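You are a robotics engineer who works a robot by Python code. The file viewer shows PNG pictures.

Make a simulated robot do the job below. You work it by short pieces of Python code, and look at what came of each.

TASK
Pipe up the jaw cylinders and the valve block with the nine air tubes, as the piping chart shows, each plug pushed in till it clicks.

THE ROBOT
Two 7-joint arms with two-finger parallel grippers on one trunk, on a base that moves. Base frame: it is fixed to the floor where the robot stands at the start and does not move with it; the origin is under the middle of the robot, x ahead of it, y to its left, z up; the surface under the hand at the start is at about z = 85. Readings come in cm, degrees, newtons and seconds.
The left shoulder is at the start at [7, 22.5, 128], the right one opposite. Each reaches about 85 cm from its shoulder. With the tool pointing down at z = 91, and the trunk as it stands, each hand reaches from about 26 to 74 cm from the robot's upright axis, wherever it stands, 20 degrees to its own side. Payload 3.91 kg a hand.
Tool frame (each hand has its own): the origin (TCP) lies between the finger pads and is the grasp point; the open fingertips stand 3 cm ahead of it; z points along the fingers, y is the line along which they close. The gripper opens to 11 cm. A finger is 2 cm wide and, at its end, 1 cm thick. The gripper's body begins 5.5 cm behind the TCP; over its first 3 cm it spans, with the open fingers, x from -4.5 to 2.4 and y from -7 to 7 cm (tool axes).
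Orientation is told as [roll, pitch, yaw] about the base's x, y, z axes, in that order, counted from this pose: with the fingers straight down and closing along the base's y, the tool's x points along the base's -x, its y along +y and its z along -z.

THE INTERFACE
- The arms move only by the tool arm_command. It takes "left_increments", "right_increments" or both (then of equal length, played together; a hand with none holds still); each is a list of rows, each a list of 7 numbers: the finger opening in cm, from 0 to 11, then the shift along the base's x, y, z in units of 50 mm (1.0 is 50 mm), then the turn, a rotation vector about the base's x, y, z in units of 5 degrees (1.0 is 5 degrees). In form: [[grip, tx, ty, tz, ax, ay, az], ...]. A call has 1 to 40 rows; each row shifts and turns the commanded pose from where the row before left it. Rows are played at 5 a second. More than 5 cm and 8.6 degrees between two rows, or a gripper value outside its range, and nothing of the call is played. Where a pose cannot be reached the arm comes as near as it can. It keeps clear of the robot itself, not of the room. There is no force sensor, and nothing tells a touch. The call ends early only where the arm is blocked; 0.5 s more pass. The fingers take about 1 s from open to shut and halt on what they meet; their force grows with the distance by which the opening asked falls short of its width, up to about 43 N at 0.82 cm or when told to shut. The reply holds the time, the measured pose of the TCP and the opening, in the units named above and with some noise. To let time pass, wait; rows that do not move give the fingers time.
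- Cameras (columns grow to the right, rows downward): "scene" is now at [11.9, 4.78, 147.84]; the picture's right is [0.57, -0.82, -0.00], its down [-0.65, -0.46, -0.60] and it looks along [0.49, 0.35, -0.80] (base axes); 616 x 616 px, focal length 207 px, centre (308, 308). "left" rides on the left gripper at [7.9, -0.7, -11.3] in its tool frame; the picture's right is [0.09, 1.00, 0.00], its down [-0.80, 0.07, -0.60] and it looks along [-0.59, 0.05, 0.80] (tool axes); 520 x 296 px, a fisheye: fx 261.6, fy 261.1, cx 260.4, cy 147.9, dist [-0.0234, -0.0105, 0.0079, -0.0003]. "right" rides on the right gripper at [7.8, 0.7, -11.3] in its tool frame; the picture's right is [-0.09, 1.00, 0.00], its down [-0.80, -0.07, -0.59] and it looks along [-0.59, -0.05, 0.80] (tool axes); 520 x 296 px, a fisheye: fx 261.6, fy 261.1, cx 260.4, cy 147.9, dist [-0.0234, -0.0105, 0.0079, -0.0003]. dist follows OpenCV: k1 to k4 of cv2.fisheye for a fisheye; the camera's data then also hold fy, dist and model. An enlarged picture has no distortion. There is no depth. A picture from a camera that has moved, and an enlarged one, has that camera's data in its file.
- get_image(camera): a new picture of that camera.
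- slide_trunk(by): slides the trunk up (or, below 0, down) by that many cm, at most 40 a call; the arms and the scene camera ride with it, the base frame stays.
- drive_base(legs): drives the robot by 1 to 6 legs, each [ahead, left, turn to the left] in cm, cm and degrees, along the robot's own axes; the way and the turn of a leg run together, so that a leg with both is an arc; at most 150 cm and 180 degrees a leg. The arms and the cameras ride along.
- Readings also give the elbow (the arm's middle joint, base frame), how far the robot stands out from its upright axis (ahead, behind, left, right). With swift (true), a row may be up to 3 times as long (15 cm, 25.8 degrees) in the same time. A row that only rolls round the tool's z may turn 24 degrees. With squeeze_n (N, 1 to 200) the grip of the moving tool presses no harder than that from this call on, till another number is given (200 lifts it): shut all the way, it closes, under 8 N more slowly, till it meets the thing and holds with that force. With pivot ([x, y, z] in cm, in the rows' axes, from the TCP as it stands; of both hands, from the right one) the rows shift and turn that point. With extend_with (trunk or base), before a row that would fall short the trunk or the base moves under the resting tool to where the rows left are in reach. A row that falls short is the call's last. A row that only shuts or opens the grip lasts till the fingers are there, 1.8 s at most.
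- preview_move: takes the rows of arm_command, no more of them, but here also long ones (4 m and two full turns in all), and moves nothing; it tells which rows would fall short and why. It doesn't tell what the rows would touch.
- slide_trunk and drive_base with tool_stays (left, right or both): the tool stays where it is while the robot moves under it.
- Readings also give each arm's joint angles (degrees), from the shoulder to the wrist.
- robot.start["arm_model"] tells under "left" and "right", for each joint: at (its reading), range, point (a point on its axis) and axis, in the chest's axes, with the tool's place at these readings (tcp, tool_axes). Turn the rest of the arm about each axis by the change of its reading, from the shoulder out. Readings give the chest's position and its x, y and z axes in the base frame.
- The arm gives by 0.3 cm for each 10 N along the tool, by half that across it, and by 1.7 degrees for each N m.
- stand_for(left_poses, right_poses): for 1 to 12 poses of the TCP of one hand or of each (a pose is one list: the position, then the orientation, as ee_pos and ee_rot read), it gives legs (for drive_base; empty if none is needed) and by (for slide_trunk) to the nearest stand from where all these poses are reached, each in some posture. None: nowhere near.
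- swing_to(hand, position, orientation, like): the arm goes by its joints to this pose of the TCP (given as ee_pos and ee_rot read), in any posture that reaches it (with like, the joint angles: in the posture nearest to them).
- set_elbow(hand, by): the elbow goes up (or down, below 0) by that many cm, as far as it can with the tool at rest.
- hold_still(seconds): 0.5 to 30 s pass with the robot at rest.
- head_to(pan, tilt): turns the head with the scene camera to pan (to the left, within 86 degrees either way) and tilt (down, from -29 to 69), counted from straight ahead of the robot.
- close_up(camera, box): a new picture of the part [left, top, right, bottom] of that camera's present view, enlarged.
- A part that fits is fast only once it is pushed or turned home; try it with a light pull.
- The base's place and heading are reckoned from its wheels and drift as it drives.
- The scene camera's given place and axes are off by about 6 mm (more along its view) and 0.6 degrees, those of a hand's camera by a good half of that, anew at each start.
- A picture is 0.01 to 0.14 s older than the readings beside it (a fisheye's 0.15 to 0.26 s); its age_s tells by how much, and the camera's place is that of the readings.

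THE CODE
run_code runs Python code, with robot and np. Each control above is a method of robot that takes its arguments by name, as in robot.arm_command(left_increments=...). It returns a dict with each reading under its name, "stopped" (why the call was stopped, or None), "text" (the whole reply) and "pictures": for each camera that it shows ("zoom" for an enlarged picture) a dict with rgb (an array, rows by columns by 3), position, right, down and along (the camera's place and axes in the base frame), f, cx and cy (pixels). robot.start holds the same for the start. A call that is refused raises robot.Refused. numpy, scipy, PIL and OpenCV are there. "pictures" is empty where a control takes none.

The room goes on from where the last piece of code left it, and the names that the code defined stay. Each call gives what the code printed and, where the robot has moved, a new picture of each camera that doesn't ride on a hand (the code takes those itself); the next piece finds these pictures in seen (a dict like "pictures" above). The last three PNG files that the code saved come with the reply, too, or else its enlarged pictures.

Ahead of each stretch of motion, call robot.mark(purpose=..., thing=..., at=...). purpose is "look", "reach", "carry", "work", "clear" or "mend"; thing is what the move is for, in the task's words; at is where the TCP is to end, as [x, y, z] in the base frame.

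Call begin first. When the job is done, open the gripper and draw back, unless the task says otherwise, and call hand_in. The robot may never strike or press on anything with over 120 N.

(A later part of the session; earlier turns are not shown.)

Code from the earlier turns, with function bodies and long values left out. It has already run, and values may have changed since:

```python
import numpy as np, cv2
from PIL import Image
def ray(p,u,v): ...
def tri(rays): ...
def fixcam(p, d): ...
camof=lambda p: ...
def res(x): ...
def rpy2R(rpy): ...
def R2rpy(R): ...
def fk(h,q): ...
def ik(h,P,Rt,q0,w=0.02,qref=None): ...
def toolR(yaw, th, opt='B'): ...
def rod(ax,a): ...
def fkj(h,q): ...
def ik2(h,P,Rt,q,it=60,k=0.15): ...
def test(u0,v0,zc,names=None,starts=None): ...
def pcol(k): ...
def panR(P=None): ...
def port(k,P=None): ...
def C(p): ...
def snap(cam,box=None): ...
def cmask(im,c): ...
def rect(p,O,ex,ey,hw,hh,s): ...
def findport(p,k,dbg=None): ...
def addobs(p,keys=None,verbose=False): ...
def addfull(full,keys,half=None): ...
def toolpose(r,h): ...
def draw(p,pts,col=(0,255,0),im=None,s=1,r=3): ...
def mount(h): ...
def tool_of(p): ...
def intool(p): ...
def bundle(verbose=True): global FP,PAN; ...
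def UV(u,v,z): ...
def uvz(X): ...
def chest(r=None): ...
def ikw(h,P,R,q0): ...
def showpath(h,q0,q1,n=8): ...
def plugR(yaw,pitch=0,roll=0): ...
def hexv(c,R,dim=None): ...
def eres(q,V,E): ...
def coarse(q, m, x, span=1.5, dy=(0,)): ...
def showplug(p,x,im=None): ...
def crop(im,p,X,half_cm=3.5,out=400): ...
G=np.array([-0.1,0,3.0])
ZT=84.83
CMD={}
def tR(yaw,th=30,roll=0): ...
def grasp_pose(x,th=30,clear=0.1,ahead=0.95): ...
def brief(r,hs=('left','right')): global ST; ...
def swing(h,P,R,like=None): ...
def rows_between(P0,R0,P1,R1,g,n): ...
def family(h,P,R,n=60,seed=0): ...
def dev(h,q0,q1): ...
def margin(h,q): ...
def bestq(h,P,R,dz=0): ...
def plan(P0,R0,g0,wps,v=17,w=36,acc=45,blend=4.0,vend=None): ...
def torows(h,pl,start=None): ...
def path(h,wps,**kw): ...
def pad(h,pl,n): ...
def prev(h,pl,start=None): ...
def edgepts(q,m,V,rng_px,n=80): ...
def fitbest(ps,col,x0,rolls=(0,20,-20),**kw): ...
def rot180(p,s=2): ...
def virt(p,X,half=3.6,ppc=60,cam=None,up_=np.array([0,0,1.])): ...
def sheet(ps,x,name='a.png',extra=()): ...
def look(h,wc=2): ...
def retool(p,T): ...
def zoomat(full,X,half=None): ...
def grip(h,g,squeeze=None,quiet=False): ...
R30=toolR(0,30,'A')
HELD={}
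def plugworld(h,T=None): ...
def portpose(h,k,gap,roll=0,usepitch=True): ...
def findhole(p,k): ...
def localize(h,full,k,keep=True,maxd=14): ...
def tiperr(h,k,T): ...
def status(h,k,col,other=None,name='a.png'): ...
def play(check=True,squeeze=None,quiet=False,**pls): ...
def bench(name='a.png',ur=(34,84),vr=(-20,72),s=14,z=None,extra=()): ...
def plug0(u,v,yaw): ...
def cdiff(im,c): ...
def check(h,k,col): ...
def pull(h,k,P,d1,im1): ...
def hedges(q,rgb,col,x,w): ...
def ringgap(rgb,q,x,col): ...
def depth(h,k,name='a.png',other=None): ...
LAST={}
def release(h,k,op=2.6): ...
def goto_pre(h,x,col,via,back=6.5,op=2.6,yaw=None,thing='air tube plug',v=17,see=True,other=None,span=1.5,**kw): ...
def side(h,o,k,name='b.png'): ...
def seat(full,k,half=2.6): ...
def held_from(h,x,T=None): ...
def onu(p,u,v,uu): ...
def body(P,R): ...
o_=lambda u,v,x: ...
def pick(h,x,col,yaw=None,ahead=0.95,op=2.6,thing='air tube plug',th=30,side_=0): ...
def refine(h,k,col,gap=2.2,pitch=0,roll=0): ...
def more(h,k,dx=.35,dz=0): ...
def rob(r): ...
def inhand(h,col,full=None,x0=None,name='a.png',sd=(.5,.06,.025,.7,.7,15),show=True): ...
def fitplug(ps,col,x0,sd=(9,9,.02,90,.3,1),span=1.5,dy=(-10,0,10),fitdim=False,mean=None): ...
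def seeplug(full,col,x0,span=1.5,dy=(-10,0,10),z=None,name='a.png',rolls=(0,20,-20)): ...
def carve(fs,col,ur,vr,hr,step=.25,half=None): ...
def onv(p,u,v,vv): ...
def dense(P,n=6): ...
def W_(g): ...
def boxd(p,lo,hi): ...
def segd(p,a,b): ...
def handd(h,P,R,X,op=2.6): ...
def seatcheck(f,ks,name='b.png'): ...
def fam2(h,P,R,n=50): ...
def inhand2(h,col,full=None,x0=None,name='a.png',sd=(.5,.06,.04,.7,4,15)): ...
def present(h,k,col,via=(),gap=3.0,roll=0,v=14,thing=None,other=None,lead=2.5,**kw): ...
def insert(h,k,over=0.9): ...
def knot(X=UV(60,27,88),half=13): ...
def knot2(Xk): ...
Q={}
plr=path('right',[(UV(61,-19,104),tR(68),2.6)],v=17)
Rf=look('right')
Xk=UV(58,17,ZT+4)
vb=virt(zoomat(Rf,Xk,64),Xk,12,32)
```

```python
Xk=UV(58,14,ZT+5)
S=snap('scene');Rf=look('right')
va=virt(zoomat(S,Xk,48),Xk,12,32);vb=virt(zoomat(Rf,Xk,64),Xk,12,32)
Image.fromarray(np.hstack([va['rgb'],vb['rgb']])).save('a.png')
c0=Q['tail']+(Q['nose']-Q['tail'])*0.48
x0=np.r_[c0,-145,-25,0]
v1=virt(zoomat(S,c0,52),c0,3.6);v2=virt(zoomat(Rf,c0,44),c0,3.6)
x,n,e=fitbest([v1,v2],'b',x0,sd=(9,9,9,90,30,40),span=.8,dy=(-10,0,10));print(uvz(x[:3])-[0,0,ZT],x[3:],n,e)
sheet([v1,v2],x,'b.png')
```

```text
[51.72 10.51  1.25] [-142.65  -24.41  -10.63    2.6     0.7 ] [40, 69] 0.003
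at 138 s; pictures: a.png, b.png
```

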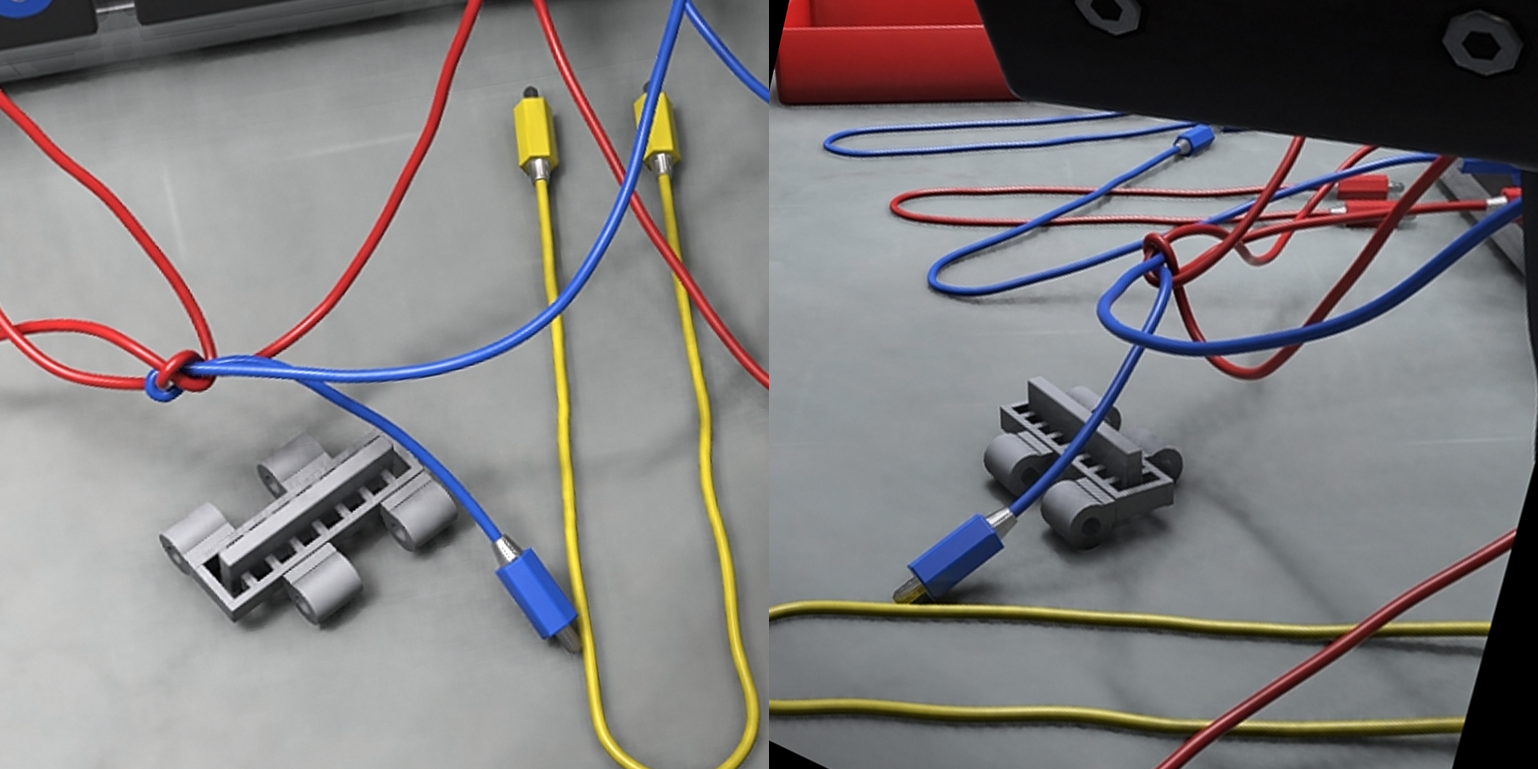

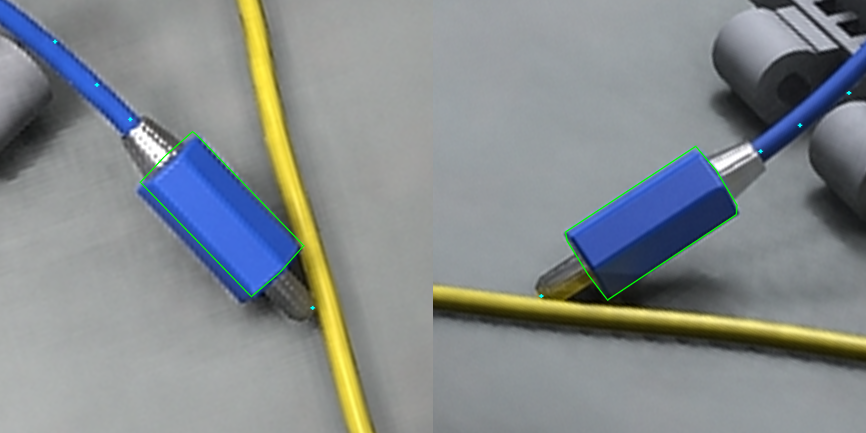

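```python
xf=np.array(x[:6]);Gd=np.array([-0.25,0,2.85])
def gpose6(x,Gd=Gd):
    R=plugR(x[3],x[4],0)@R30;return x[:3]-R@Gd,R
Pg,Rg=gpose6(xf);print(uvz(Pg)-[0,0,ZT],R2rpy(Rg))
P0,R0_=CMD['left']
wps=[(P0-5*R0_[:,2],R0_,2.6),(UV(60,7,ZT+25),tR(-50,20,-8),2.6),(Pg-13*Rg[:,2],tR(-128,8),2.6),(Pg-9*Rg[:,2],Rg,2.6),(Pg-5.5*Rg[:,2],Rg,2.6)]
pl=plan(P0,R0_,2.6,wps,v=17,w=42);print(prev('left',pl+plan(pl[-1][0],Rg,2.6,[(Pg,Rg,2.6)])))
for P,R,g in pl[::2]:print((uvz(P+3*R[:,2])-[0,0,ZT]).round(1),(uvz(P+R@mount('left')[0])-[0,0,ZT]).round(1))
```

```text
[52.19 10.75  4.06] [   0.     -5.59 -142.65]
('every row is in reach', 28)
[73.3  1.1 20.1] [59.4  3.9 28.1]
[70.4  2.6 23. ] [56.8  6.7 31.1]
[67.5  3.4 22.8] [55.5 10.2 31.4]
[64.7  4.3 22.5] [54.8 13.4 31.9]
[61.8  5.3 22.3] [54.7 15.9 32.5]
[59.5  6.3 21.5] [55.3 17.7 32.3]
[58.   7.3 19.8] [56.5 19.1 31.1]
[56.5  8.4 18.2] [57.9 19.7 29.9]
[55.1  9.4 16.5] [59.  19.5 28.7]
[53.7 10.5 14.8] [59.7 18.7 27.6]
[52.8 11.  11.8] [60.3 16.9 25.1]
[52.5 10.9  7.5] [60.4 15.7 20.9]
at 138 s; pictures: scene
```

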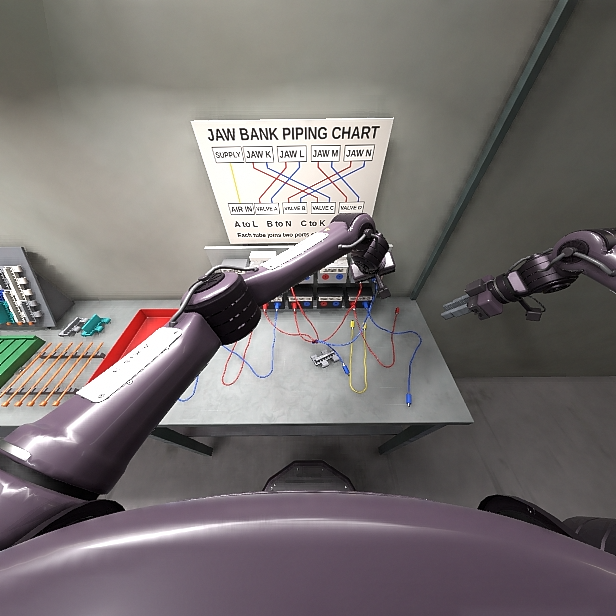

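```python
w=release('left','Nb')
robot.mark(purpose='reach',thing='second plug of the blue air tube',at=Pg.tolist())
play(left=path('left',wps,v=17,w=42))
def see6(fs,col,x0,span=.6,name='a.png',sd=(9,9,.15,30,6,40)):
    vs=[virt(zoomat(f,x0[:3],52),x0[:3],3.6) for f in fs]
    x,n,e=fitbest(vs,col,np.array(x0[:6]),sd=sd,span=span,dy=(-6,0,6));print('plug',uvz(x[:3])-[0,0,ZT],x[3:6],n,e)
    if name:sheet(vs,x,name,[rot180(fs[0])])
    return x
Lf=look('left');Rf=look('right')
x=see6([Lf,Rf],'b',xf)
```

```text
t 144.6 stopped None chest z 127.83
  left [52.6  11.25 94.22] [-0.1, -5.4, -142.3] open 2.64 err [-0.07  0.25 -0.14] [ 0.2 -0.1  0.3] q [  99  -12 -117   73  -63   21   25] elb [ 45.  38. 132.]
plug [51.59 10.51  1.33] [-143.8   -24.44   27.8 ] [66, 70] 0.007
at 145 s; pictures: scene
```

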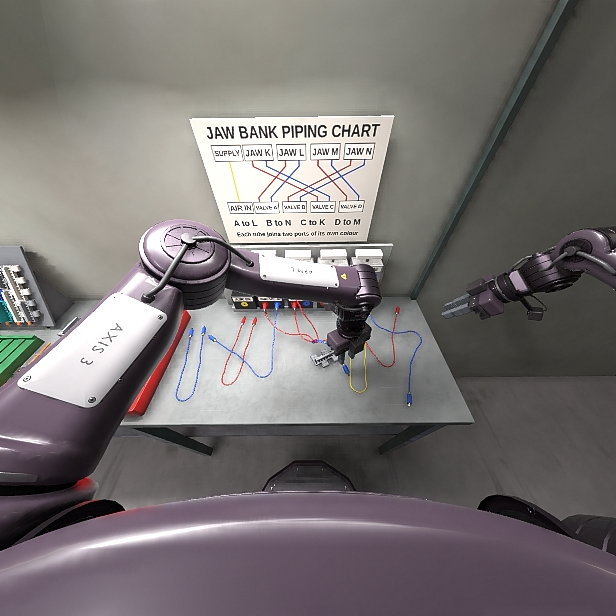

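```python
vs=[virt(zoomat(f,x[:3],52),x[:3],3.6) for f in (Lf,Rf)]
sheet(vs,x,'a.png');Image.fromarray(rot180(Lf,2)).save('b.png')
```

```text
at 145 s; pictures: a.png, b.png
```

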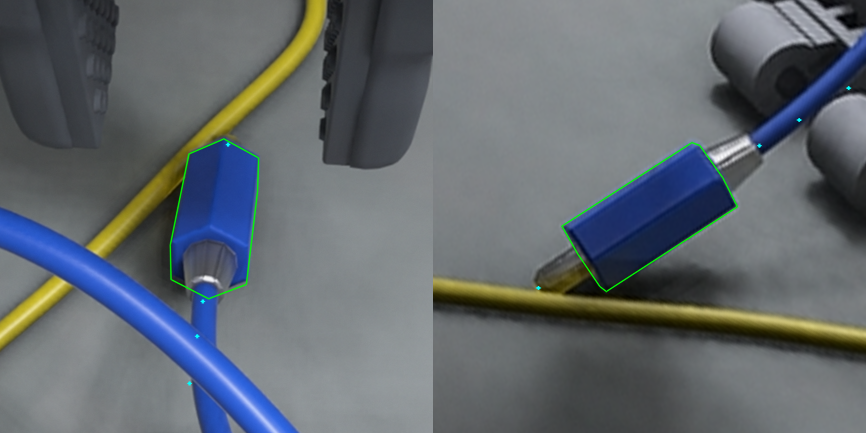

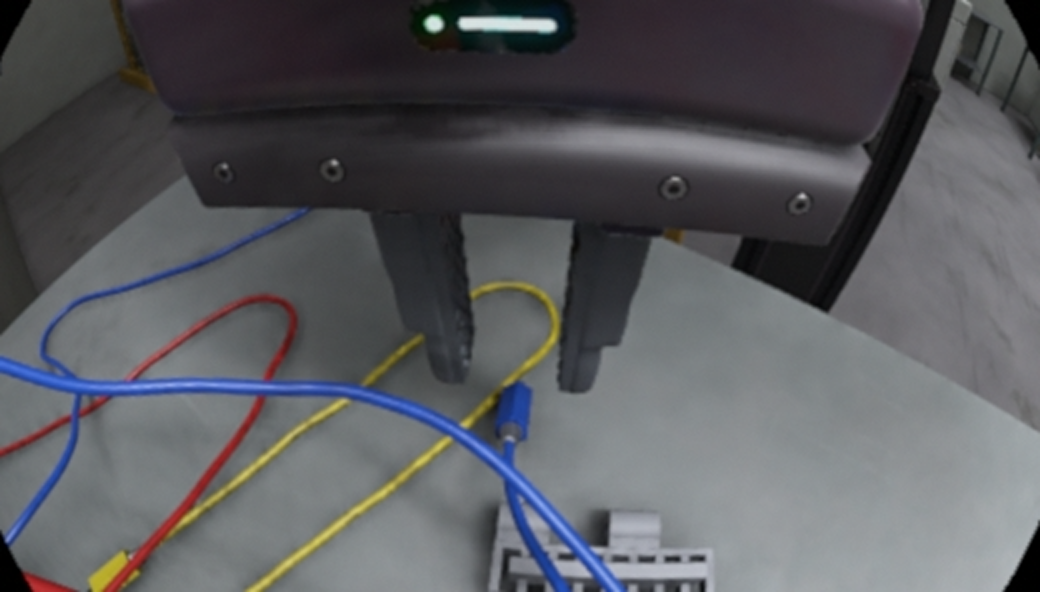

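```python
xf=np.array(x[:6]);Pg,Rg=gpose6(xf)
robot.mark(purpose='reach',thing='second plug of the blue air tube',at=Pg.tolist())
play(left=path('left',[(Pg-2.5*Rg[:,2],Rg,2.6),(Pg,Rg,2.6)],v=8,vend=(3,.6)))
Lf=look('left',wc=0);Rf=look('right')
x=see6([Lf,Rf],'b',xf,name=None)
x0=held_from('left',x,Lf['tool']);print('before closing',x0[:3]-R30@G,x0[3:])
vs=[virt(zoomat(f,x[:3],52),x[:3],3.6) for f in (Lf,Rf)]
sheet(vs,x,'a.png')
```

```text
t 146.1 stopped None chest z 127.83
  left [51.83 10.94 89.09] [-0.4, -5.6, -143.5] open 2.64 err [-0.24  0.19  0.12] [0.3 0.3 0.3] q [  93  -14 -121   69  -59   18   23] elb [ 44.  37. 128.]
plug [51.44 10.56  1.16] [-143.6   -23.64   26.38] [48, 28] 0.005
before closing [0.17 0.23 0.06] [ 0.08  0.76 26.75]
at 146 s; pictures: scene, a.png
```

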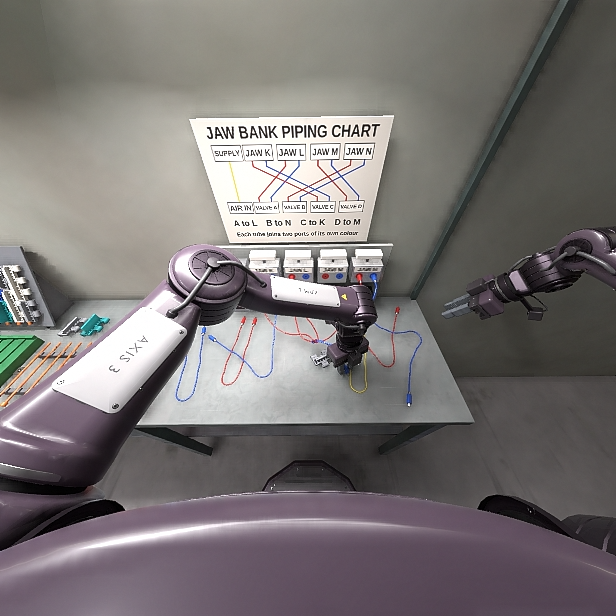

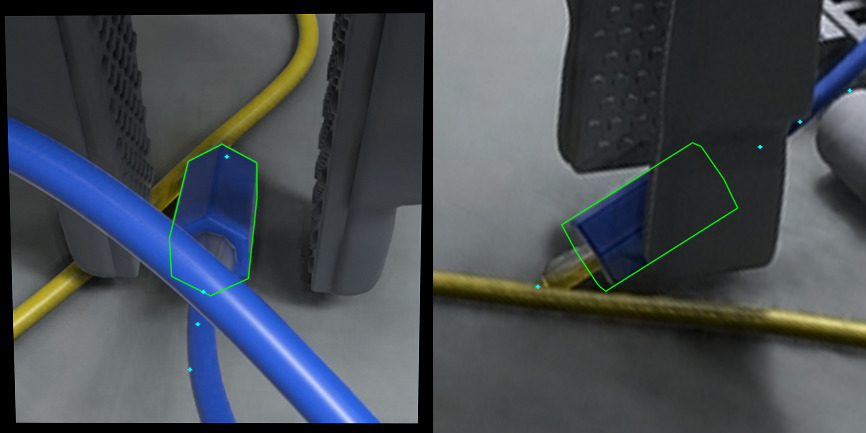

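```python
grip('left',0);x0[1]=0;x0[3]=0
xh=inhand2('left','b',x0=x0,name='a.png',sd=(.4,.06,.15,.7,5,15));HELD['left']=xh
def tcp_for(h,c,R):return c-R@R30.T@HELD[h][:3]
def wp(h,u,v,hh,yaw,th=30,roll=0,g=0):
    R=tR(yaw,th,roll);return (tcp_for(h,UV(u,v,ZT+hh),R),R,g)
via=[wp('left',52.5,11,8,-133,20),wp('left',59,10.5,13,-85),wp('left',65.5,14,11.5,-35,30,10),wp('left',69,19.8,7.5,0,30,22)]
P,R=portpose('left','Bb',3,25,False);P2,_=portpose('left','Bb',-.9,25,False)
print(prev('left',path('left',via+[(P,R,0),(P2,R,0)],v=12)))
```

```text
t 146.8 stopped None chest z 127.83
  left [51.78 10.89 89.12] [0.1, -5.8, -143.6] open 1.07 err [-0.29  0.15  0.15] [-0.2  0.1  0.2] q [  93  -14 -120   69  -59   18   23] elb [ 44.  37. 128.]
in hand (free pitch) [0.13 0.   0.06] [-0.5  1.5 29.1] 46 of 46
('every row is in reach', 27)
at 147 s; pictures: scene, a.png
```

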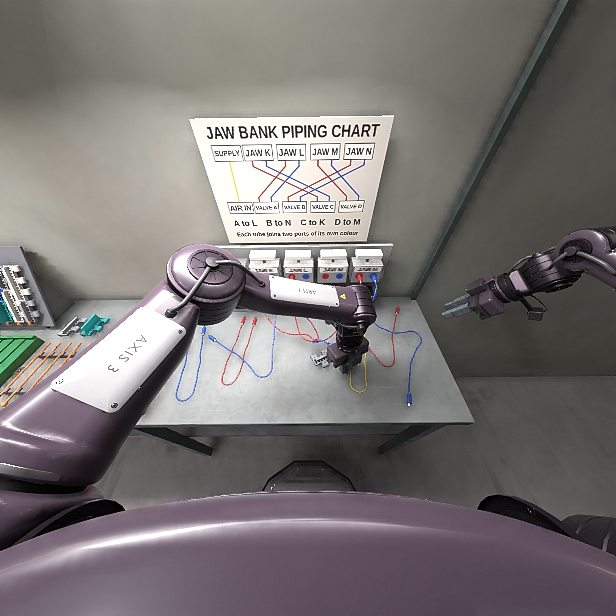

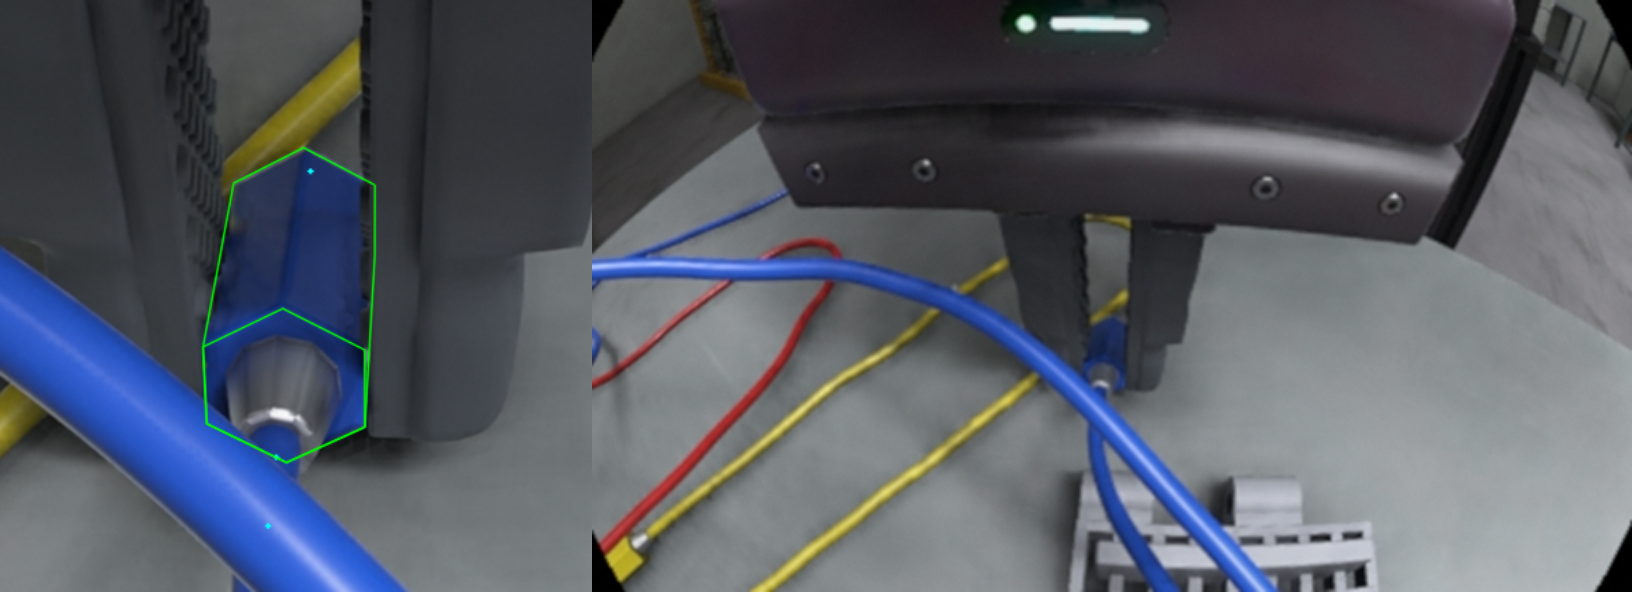

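```python
robot.mark(purpose='carry',thing='blue air tube plug to valve B',at=P.tolist())
play(left=path('left',via[:3],v=12,w=32))
Lf=look('left');Rf=look('right');Xk=UV(62,17,ZT+8)
vb=virt(zoomat(Rf,Xk,72),Xk,13,30);Image.fromarray(vb['rgb']).save('b.png');Image.fromarray(rot180(Lf,2)).save('a.png')
```

```text
t 151.2 stopped None chest z 127.8
  left [63.91 14.97 98.85] [11.3, -29.5, -40.6] open 1.07 err [-0.07  0.06  0.07] [-0.1  0.1  0. ] q [ 85  12 -94  87 -61 -27 111] elb [ 45.  50. 125.]
at 151 s; pictures: scene, b.png, a.png
```

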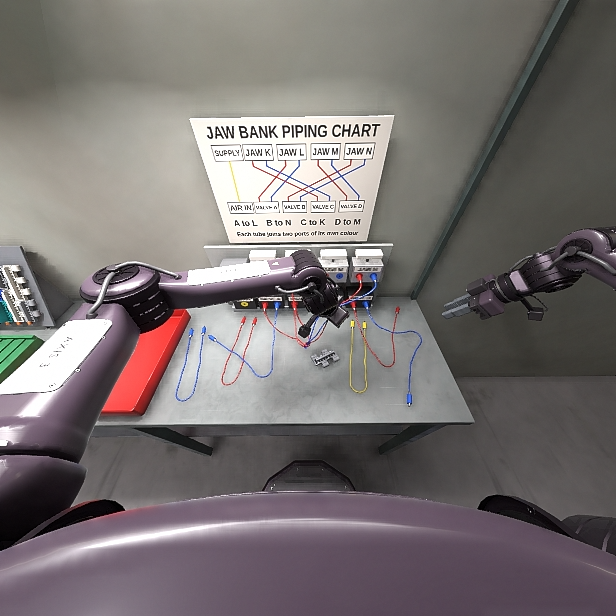

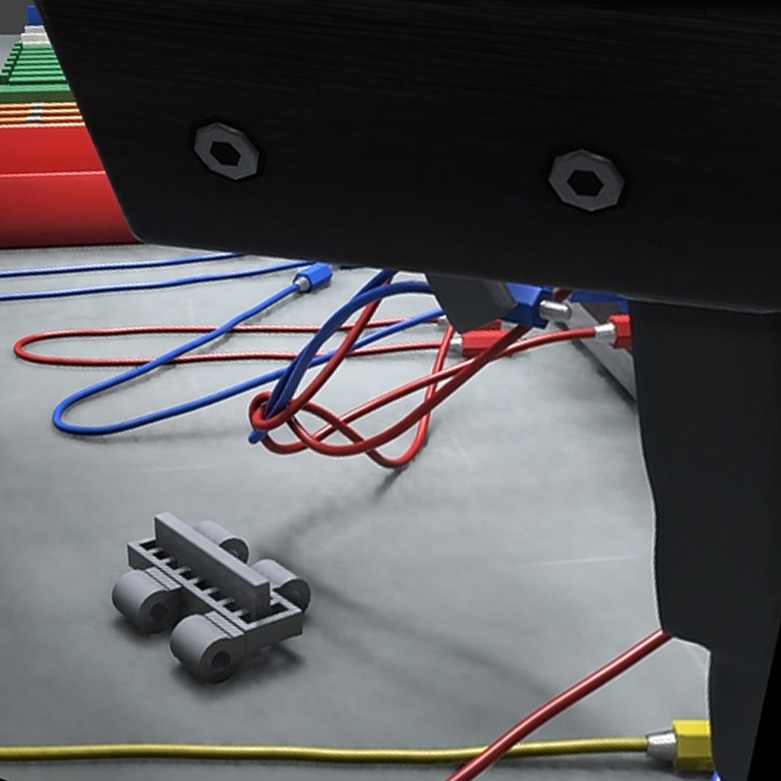

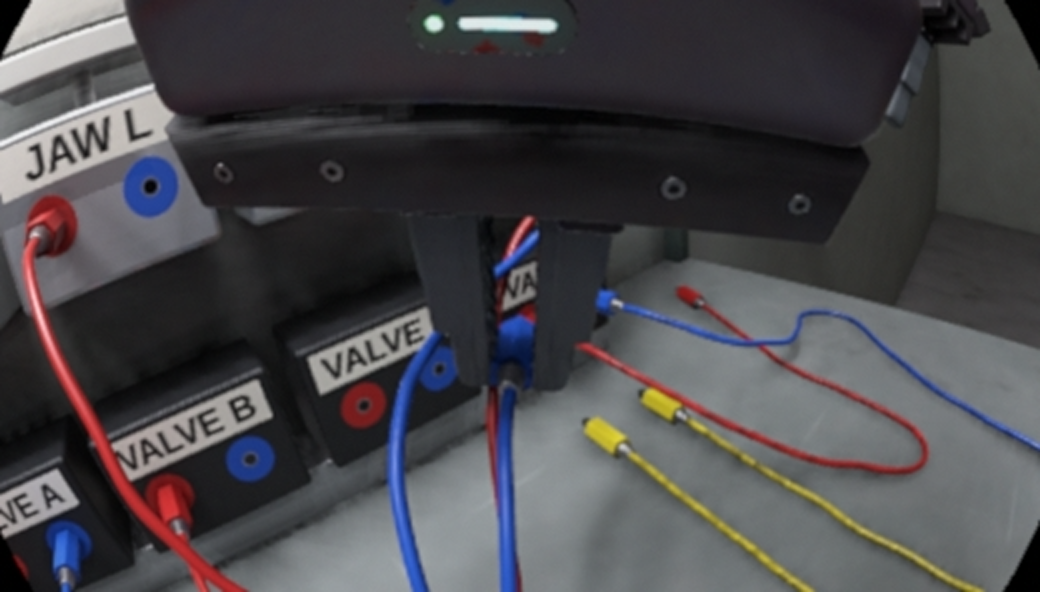

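```python
S=snap('scene');Xk=UV(63,17,ZT+10)
va=virt(zoomat(S,Xk,52),Xk,13,30);vb=virt(zoomat(Rf,Xk,72),Xk,13,30)
Image.fromarray(np.hstack([va['rgb'],vb['rgb']])).save('a.png')
Image.fromarray(rot180(Rf,2)).save('b.png')
```

```text
at 151 s; pictures: a.png, b.png
```

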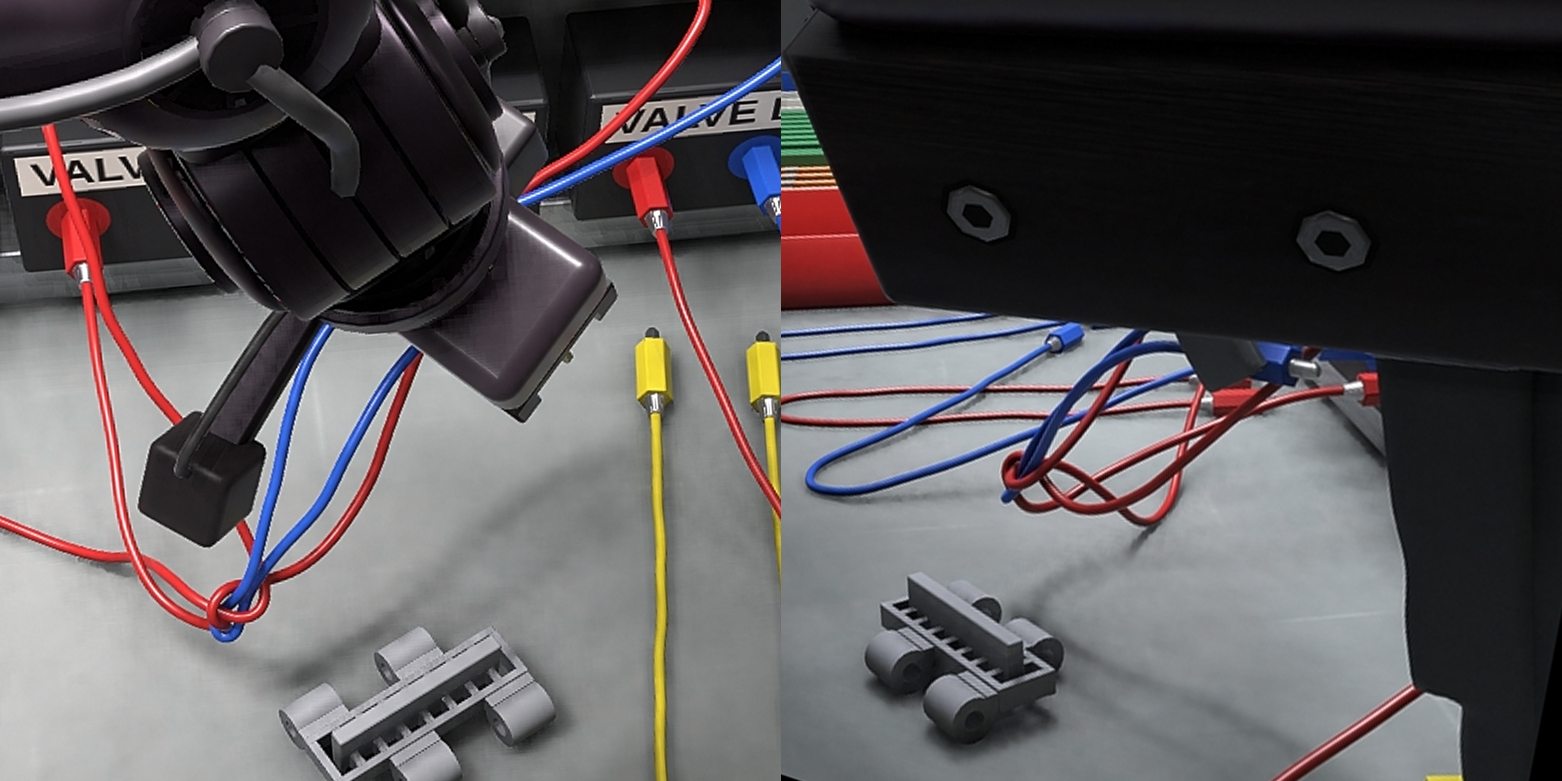

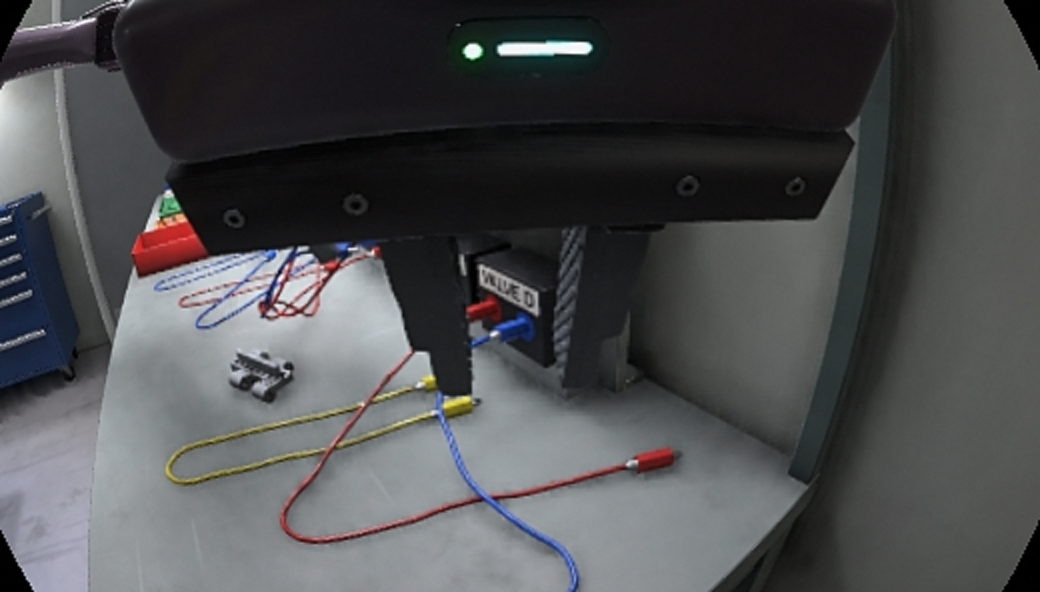

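```python
def dens(pl,n=25):
    pl=np.array(pl,float);return np.vstack([np.linspace(a,b,n,endpoint=False) for a,b in zip(pl,pl[1:])]+[pl[-1:]])
def match(pa,A,pb,B):
    rb=[ray(pb,*b) for b in dens(B)];out=[]
    for a in A:
        ra=ray(pa,*a);c=[tri([ra,r]) for r in rb];i=int(np.argmin([e[1][0] for e in c]));out.append(c[i][0]);print('  ',(uvz(c[i][0])-[0,0,ZT]).round(1),c[i][1][0],i,len(rb))
    return np.array(out)
def unrot(P,s=2):return [(519.5-(u+.5)/s+.5-.5,295.5-(v+.5)/s+.5-.5) for u,v in P]
print('near leg');N1=match(Lf,unrot([(420,590),(405,540),(395,480),(402,390),(438,335)]),va,[(250,570),(265,520),(277,460),(290,410),(308,362),(330,330),(380,285)])
N2=match(Lf,unrot([(497,272),(537,235)]),va,[(420,255),(520,202),(650,135),(781,62)])
print('red2');N3=match(Lf,unrot([(497,500),(492,400),(503,280),(530,220)]),va,[(300,570),(350,520),(385,440),(415,365),(470,260),(530,190),(620,120),(690,45)])
print('Lr');N4=match(Lf,unrot([(30,270),(70,380),(120,485),(180,545),(240,588)]),va,[(45,60),(50,130),(70,210),(105,300),(150,385),(185,425),(240,520)])
print('knot',uvz(tri([ray(va,237,605),ray(vb,1020-781,468)])[0])-[0,0,ZT])
```

```text
near leg
   [61.1 20.8 10.3] 0.01 58 151
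   [62.3 20.4 10.6] 0.01 77 151
   [65.5 19.1  9.6] 0.0 113 151
   [60.3 20.  15.6] 0.13 100 151
   [58.9 20.  17. ] 0.0 98 151
   [65.9 14.  14.3] 0.01 12 76
   [67.4 11.  14.4] 0.0 31 76
red2
   [64.7 16.3  7.3] 0.01 65 176
   [66.6 14.6  9.6] 0.01 89 176
   [69.3 11.3 12.4] 0.07 125 176
   [75.9  4.1 12.1] 0.01 175 176
Lr
   [69.4 27.  18.4] 0.01 15 151
   [68.9 27.  15.1] 0.0 42 151
   [64.6 25.9 13.8] 0.0 77 151
   [64.6 25.4 11.6] 0.0 89 151
   [67.8 25.4  6.5] 0.01 95 151
knot [58.34 22.82  5.34]
at 151 s; pictures: none, as the robot has not moved
```

```python
via2=[wp('left',61.5,16,17.5,-35,30,10),wp('left',62,21.5,18.5,-12,30,14),wp('left',65.5,23,16,5,30,18)]
robot.mark(purpose='carry',thing='blue air tube plug to valve B',at=P.tolist())
play(left=path('left',via2,v=11,w=32))
Lf=look('left');S=snap('scene');Xk=UV(63,19,ZT+10)
va=virt(zoomat(S,Xk,52),Xk,13,30);Rf=look('right');vb=virt(zoomat(Rf,Xk,72),Xk,13,30)
Image.fromarray(np.hstack([va['rgb'],vb['rgb']])).save('b.png');Image.fromarray(rot180(Lf,2)).save('a.png')
```

```text
t 154.4 stopped None chest z 127.73
  left [ 63.76  22.45 103.22] [20.8, -28.4, -5.3] open 1.07 err [0.04 0.07 0.03] [ 0.2 -0.  -0.1] q [ 107   -2 -114   85  -79  -14  168] elb [ 45.  43. 136.]
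at 154 s; pictures: scene, b.png, a.png
```

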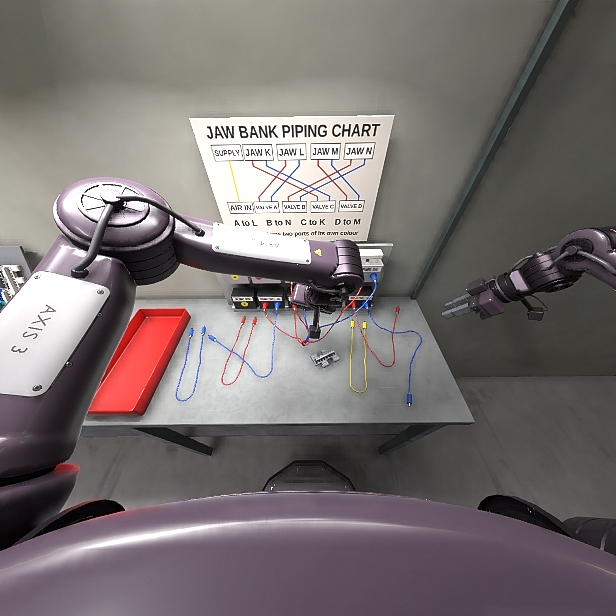

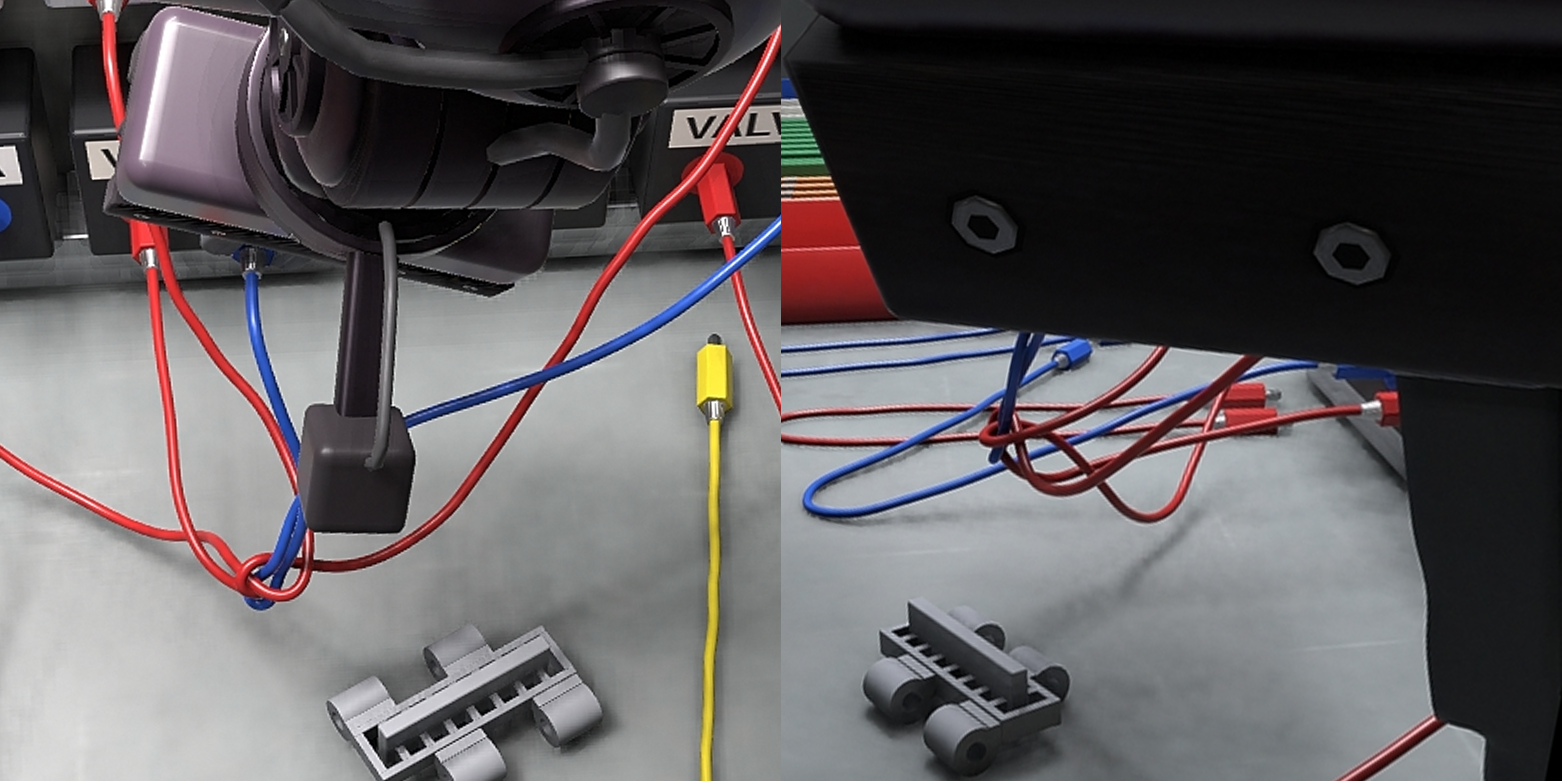

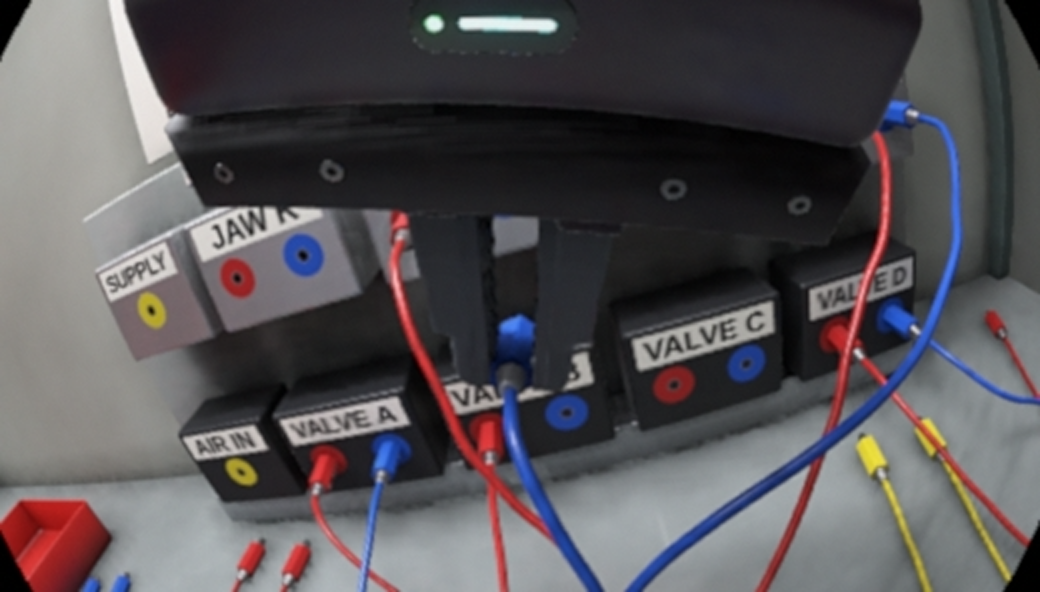

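```python
P,R=portpose('left','Bb',3,22,False);P2,_=portpose('left','Bb',-.9,22,False)
via3=[wp('left',69,22.5,9.5,9,30,22)]
print(prev('left',path('left',via3+[(P,R,0),(P2,R,0)],v=10)))
HELD['left'][4]=1.0
xn=present('left','Bb','b',via=via3,roll=22,v=10,lead=.7,thing='blue air tube plug to valve B')
```

```text
('every row is in reach', 9)
t 156.9 stopped None chest z 127.84
  left [69.4  21.92 93.23] [25.2, -27.6, -2.4] open 1.07 err [-0.18  0.06 -0.03] [0.2 0.1 0.4] q [  89  -13 -119   54  -74  -20  155] elb [ 44.  37. 127.]
in hand [ 0.12 -0.    0.06] [-0.5  1.  28.8] 22 of 22
ports ['Ab', 'Br', 'Bb', 'Cr'] shift [-0.02 -0.06  0.08] [ 0.01 -0.02  0.07] res 0.8
tip-port [-2.08 -0.02  0.07] angles [-0.51  0.74]
at 157 s; pictures: scene, a.png
```

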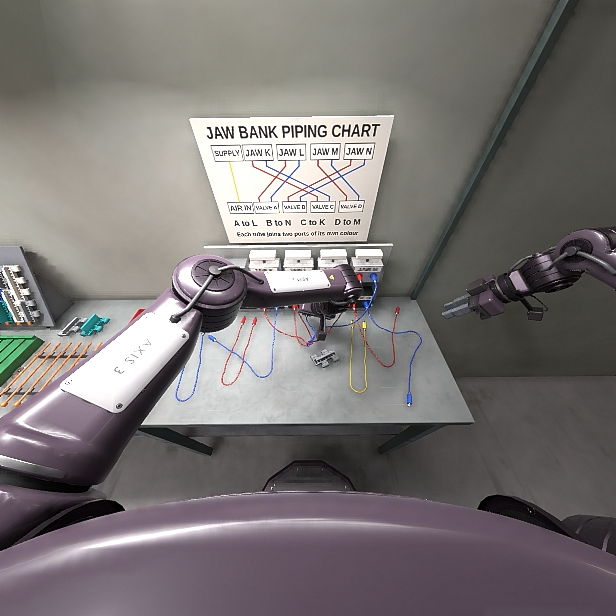

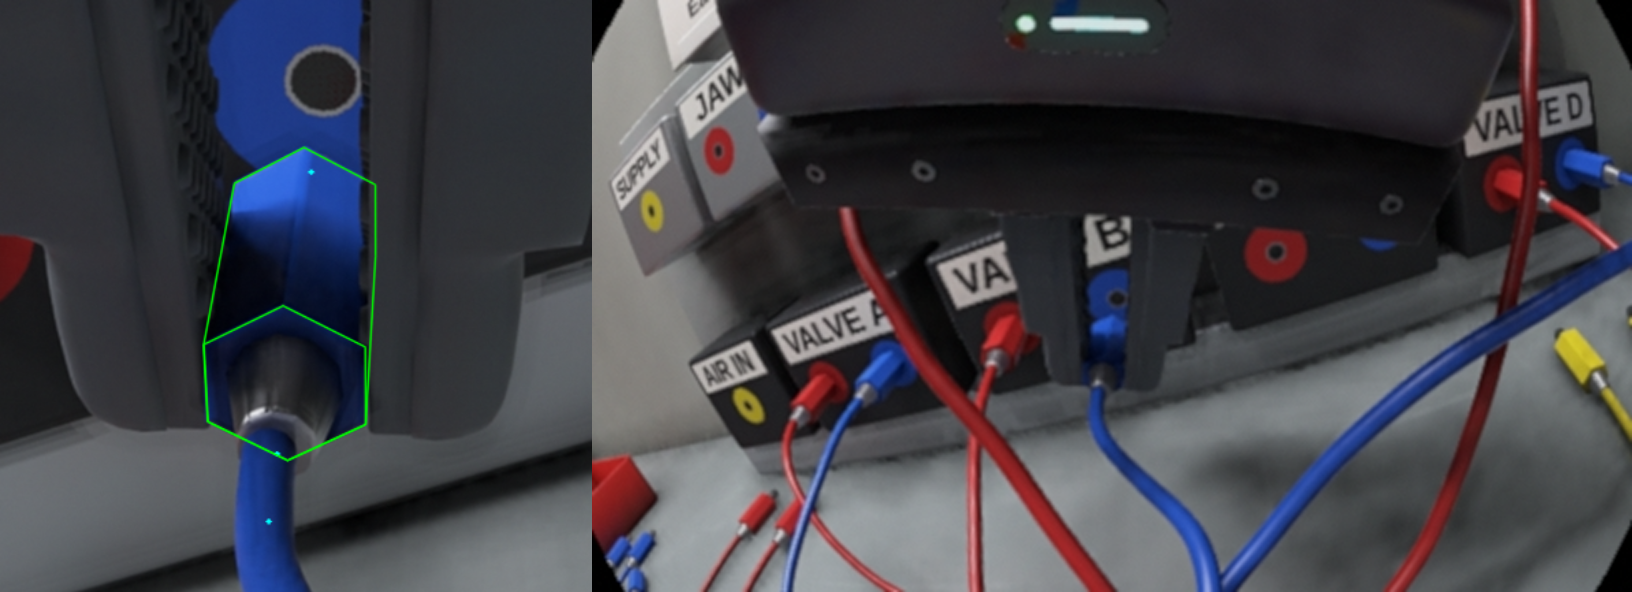

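```python
ok=insert('left','Bb')
```

```text
ports ['Br', 'Cr', 'Cb'] shift [-0.09  0.02  0.1 ] [-0.04 -0.01  0.03] res 0.5
tip-port [ 1.21  0.05 -0.07] angles [-0.32 -0.04] give [ 0.81 -0.02 -0.02] ring gap px, slip px (np.float64(51.4), np.float64(2.2))
NOT SURE IT IS HOME
at 159 s; pictures: scene, a.png
```

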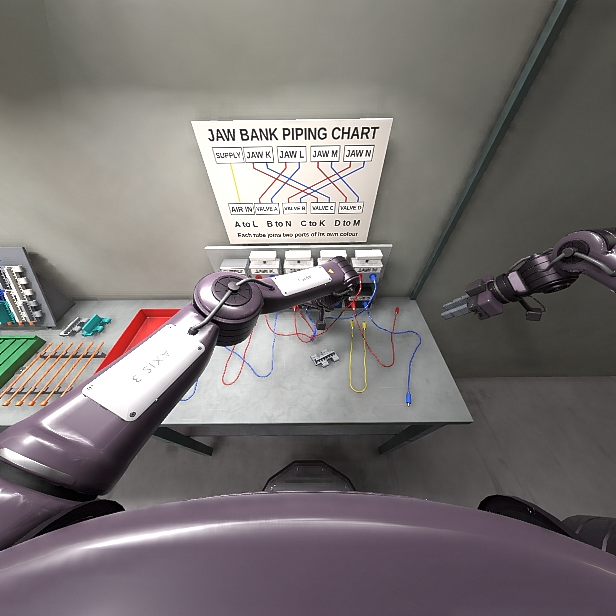

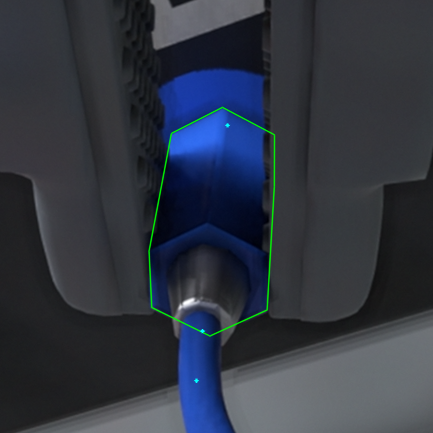

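```python
Pf,d1,im1=LAST['left'];ok=pull('left','Bb',Pf+(d1[0]-.38)*panR()[:,0],d1,im1)
S=bench('b.png')
```

```text
ports ['Br', 'Cr', 'Cb'] shift [-0.05 -0.04  0.02] [ 0.03  0.01 -0.03] res 0.3
tip-port [ 1.18  0.04 -0.05] angles [-1.    1.36] give [-0.25 -0.07  0.05] ring gap px, slip px (np.float64(53.3), np.float64(1.6))
HOLDS
at 160 s; pictures: scene, a.png, b.png
```

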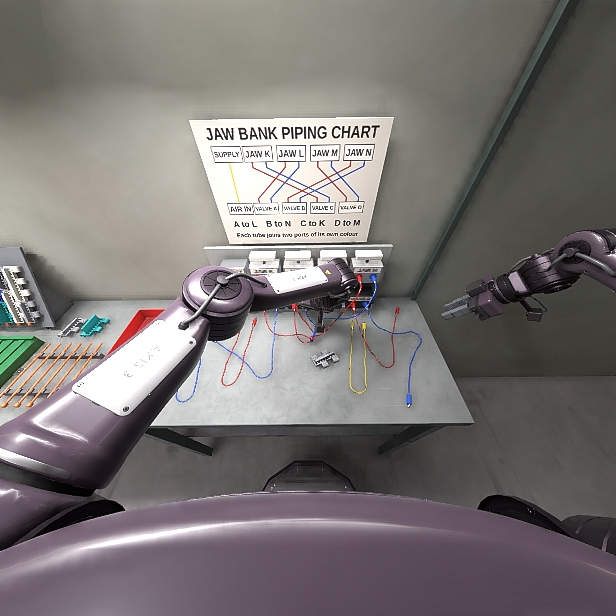

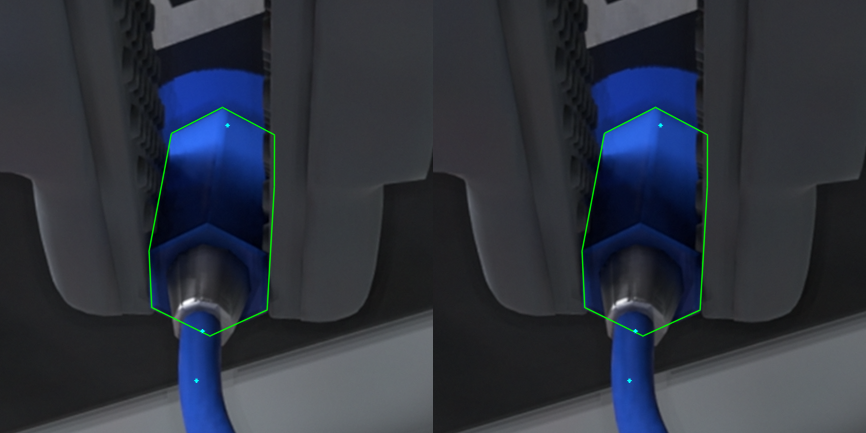

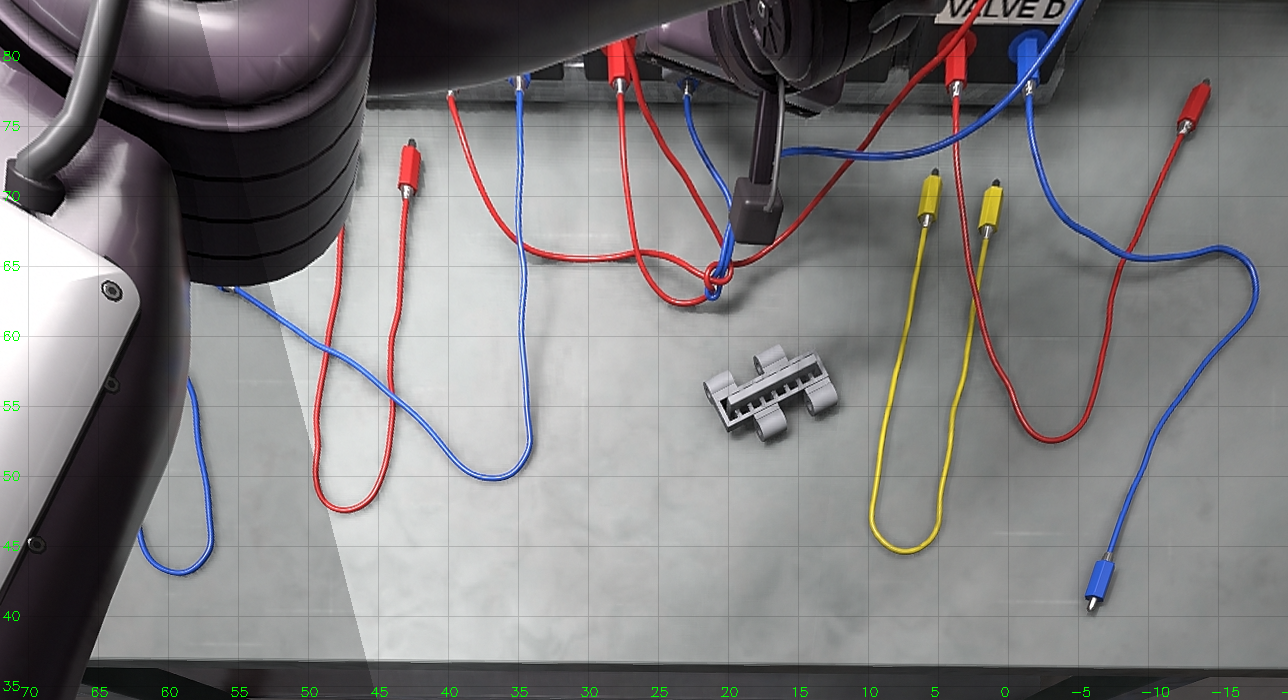

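```python
Rf=look('right')
x=seeplug(Rf,'b',plug0(65,57,45),span=1.5,name='a.png')
xb2=np.array(x[:6])
P0,R0_=CMD['left']
for yaw in (xb2[3],xb2[3]-8):
    xx=xb2.copy();xx[3]=yaw;Pg,Rg=grasp_pose(xx)
    via=[(P0-5*R0_[:,2],R0_,2.6),wp('left',65,20.5,17.5,5,30,12,2.6),wp('left',59,32,19,10,30,0,2.6),wp('left',58,46,14,25,30,0,2.6)]
    pl=plan(P0,R0_,2.6,via+[(Pg-9.5*Rg[:,2],Rg,2.6),(Pg,Rg,2.6)]);print(yaw,prev('left',pl))
```

```text
plug [64.36 57.32 85.44] [66.29  0.17 -0.02] [57] 0.018
66.28666360568519 ('every row is in reach', 23)
58.28666360568519 ('every row is in reach', 22)
at 160 s; pictures: scene, a.png
```

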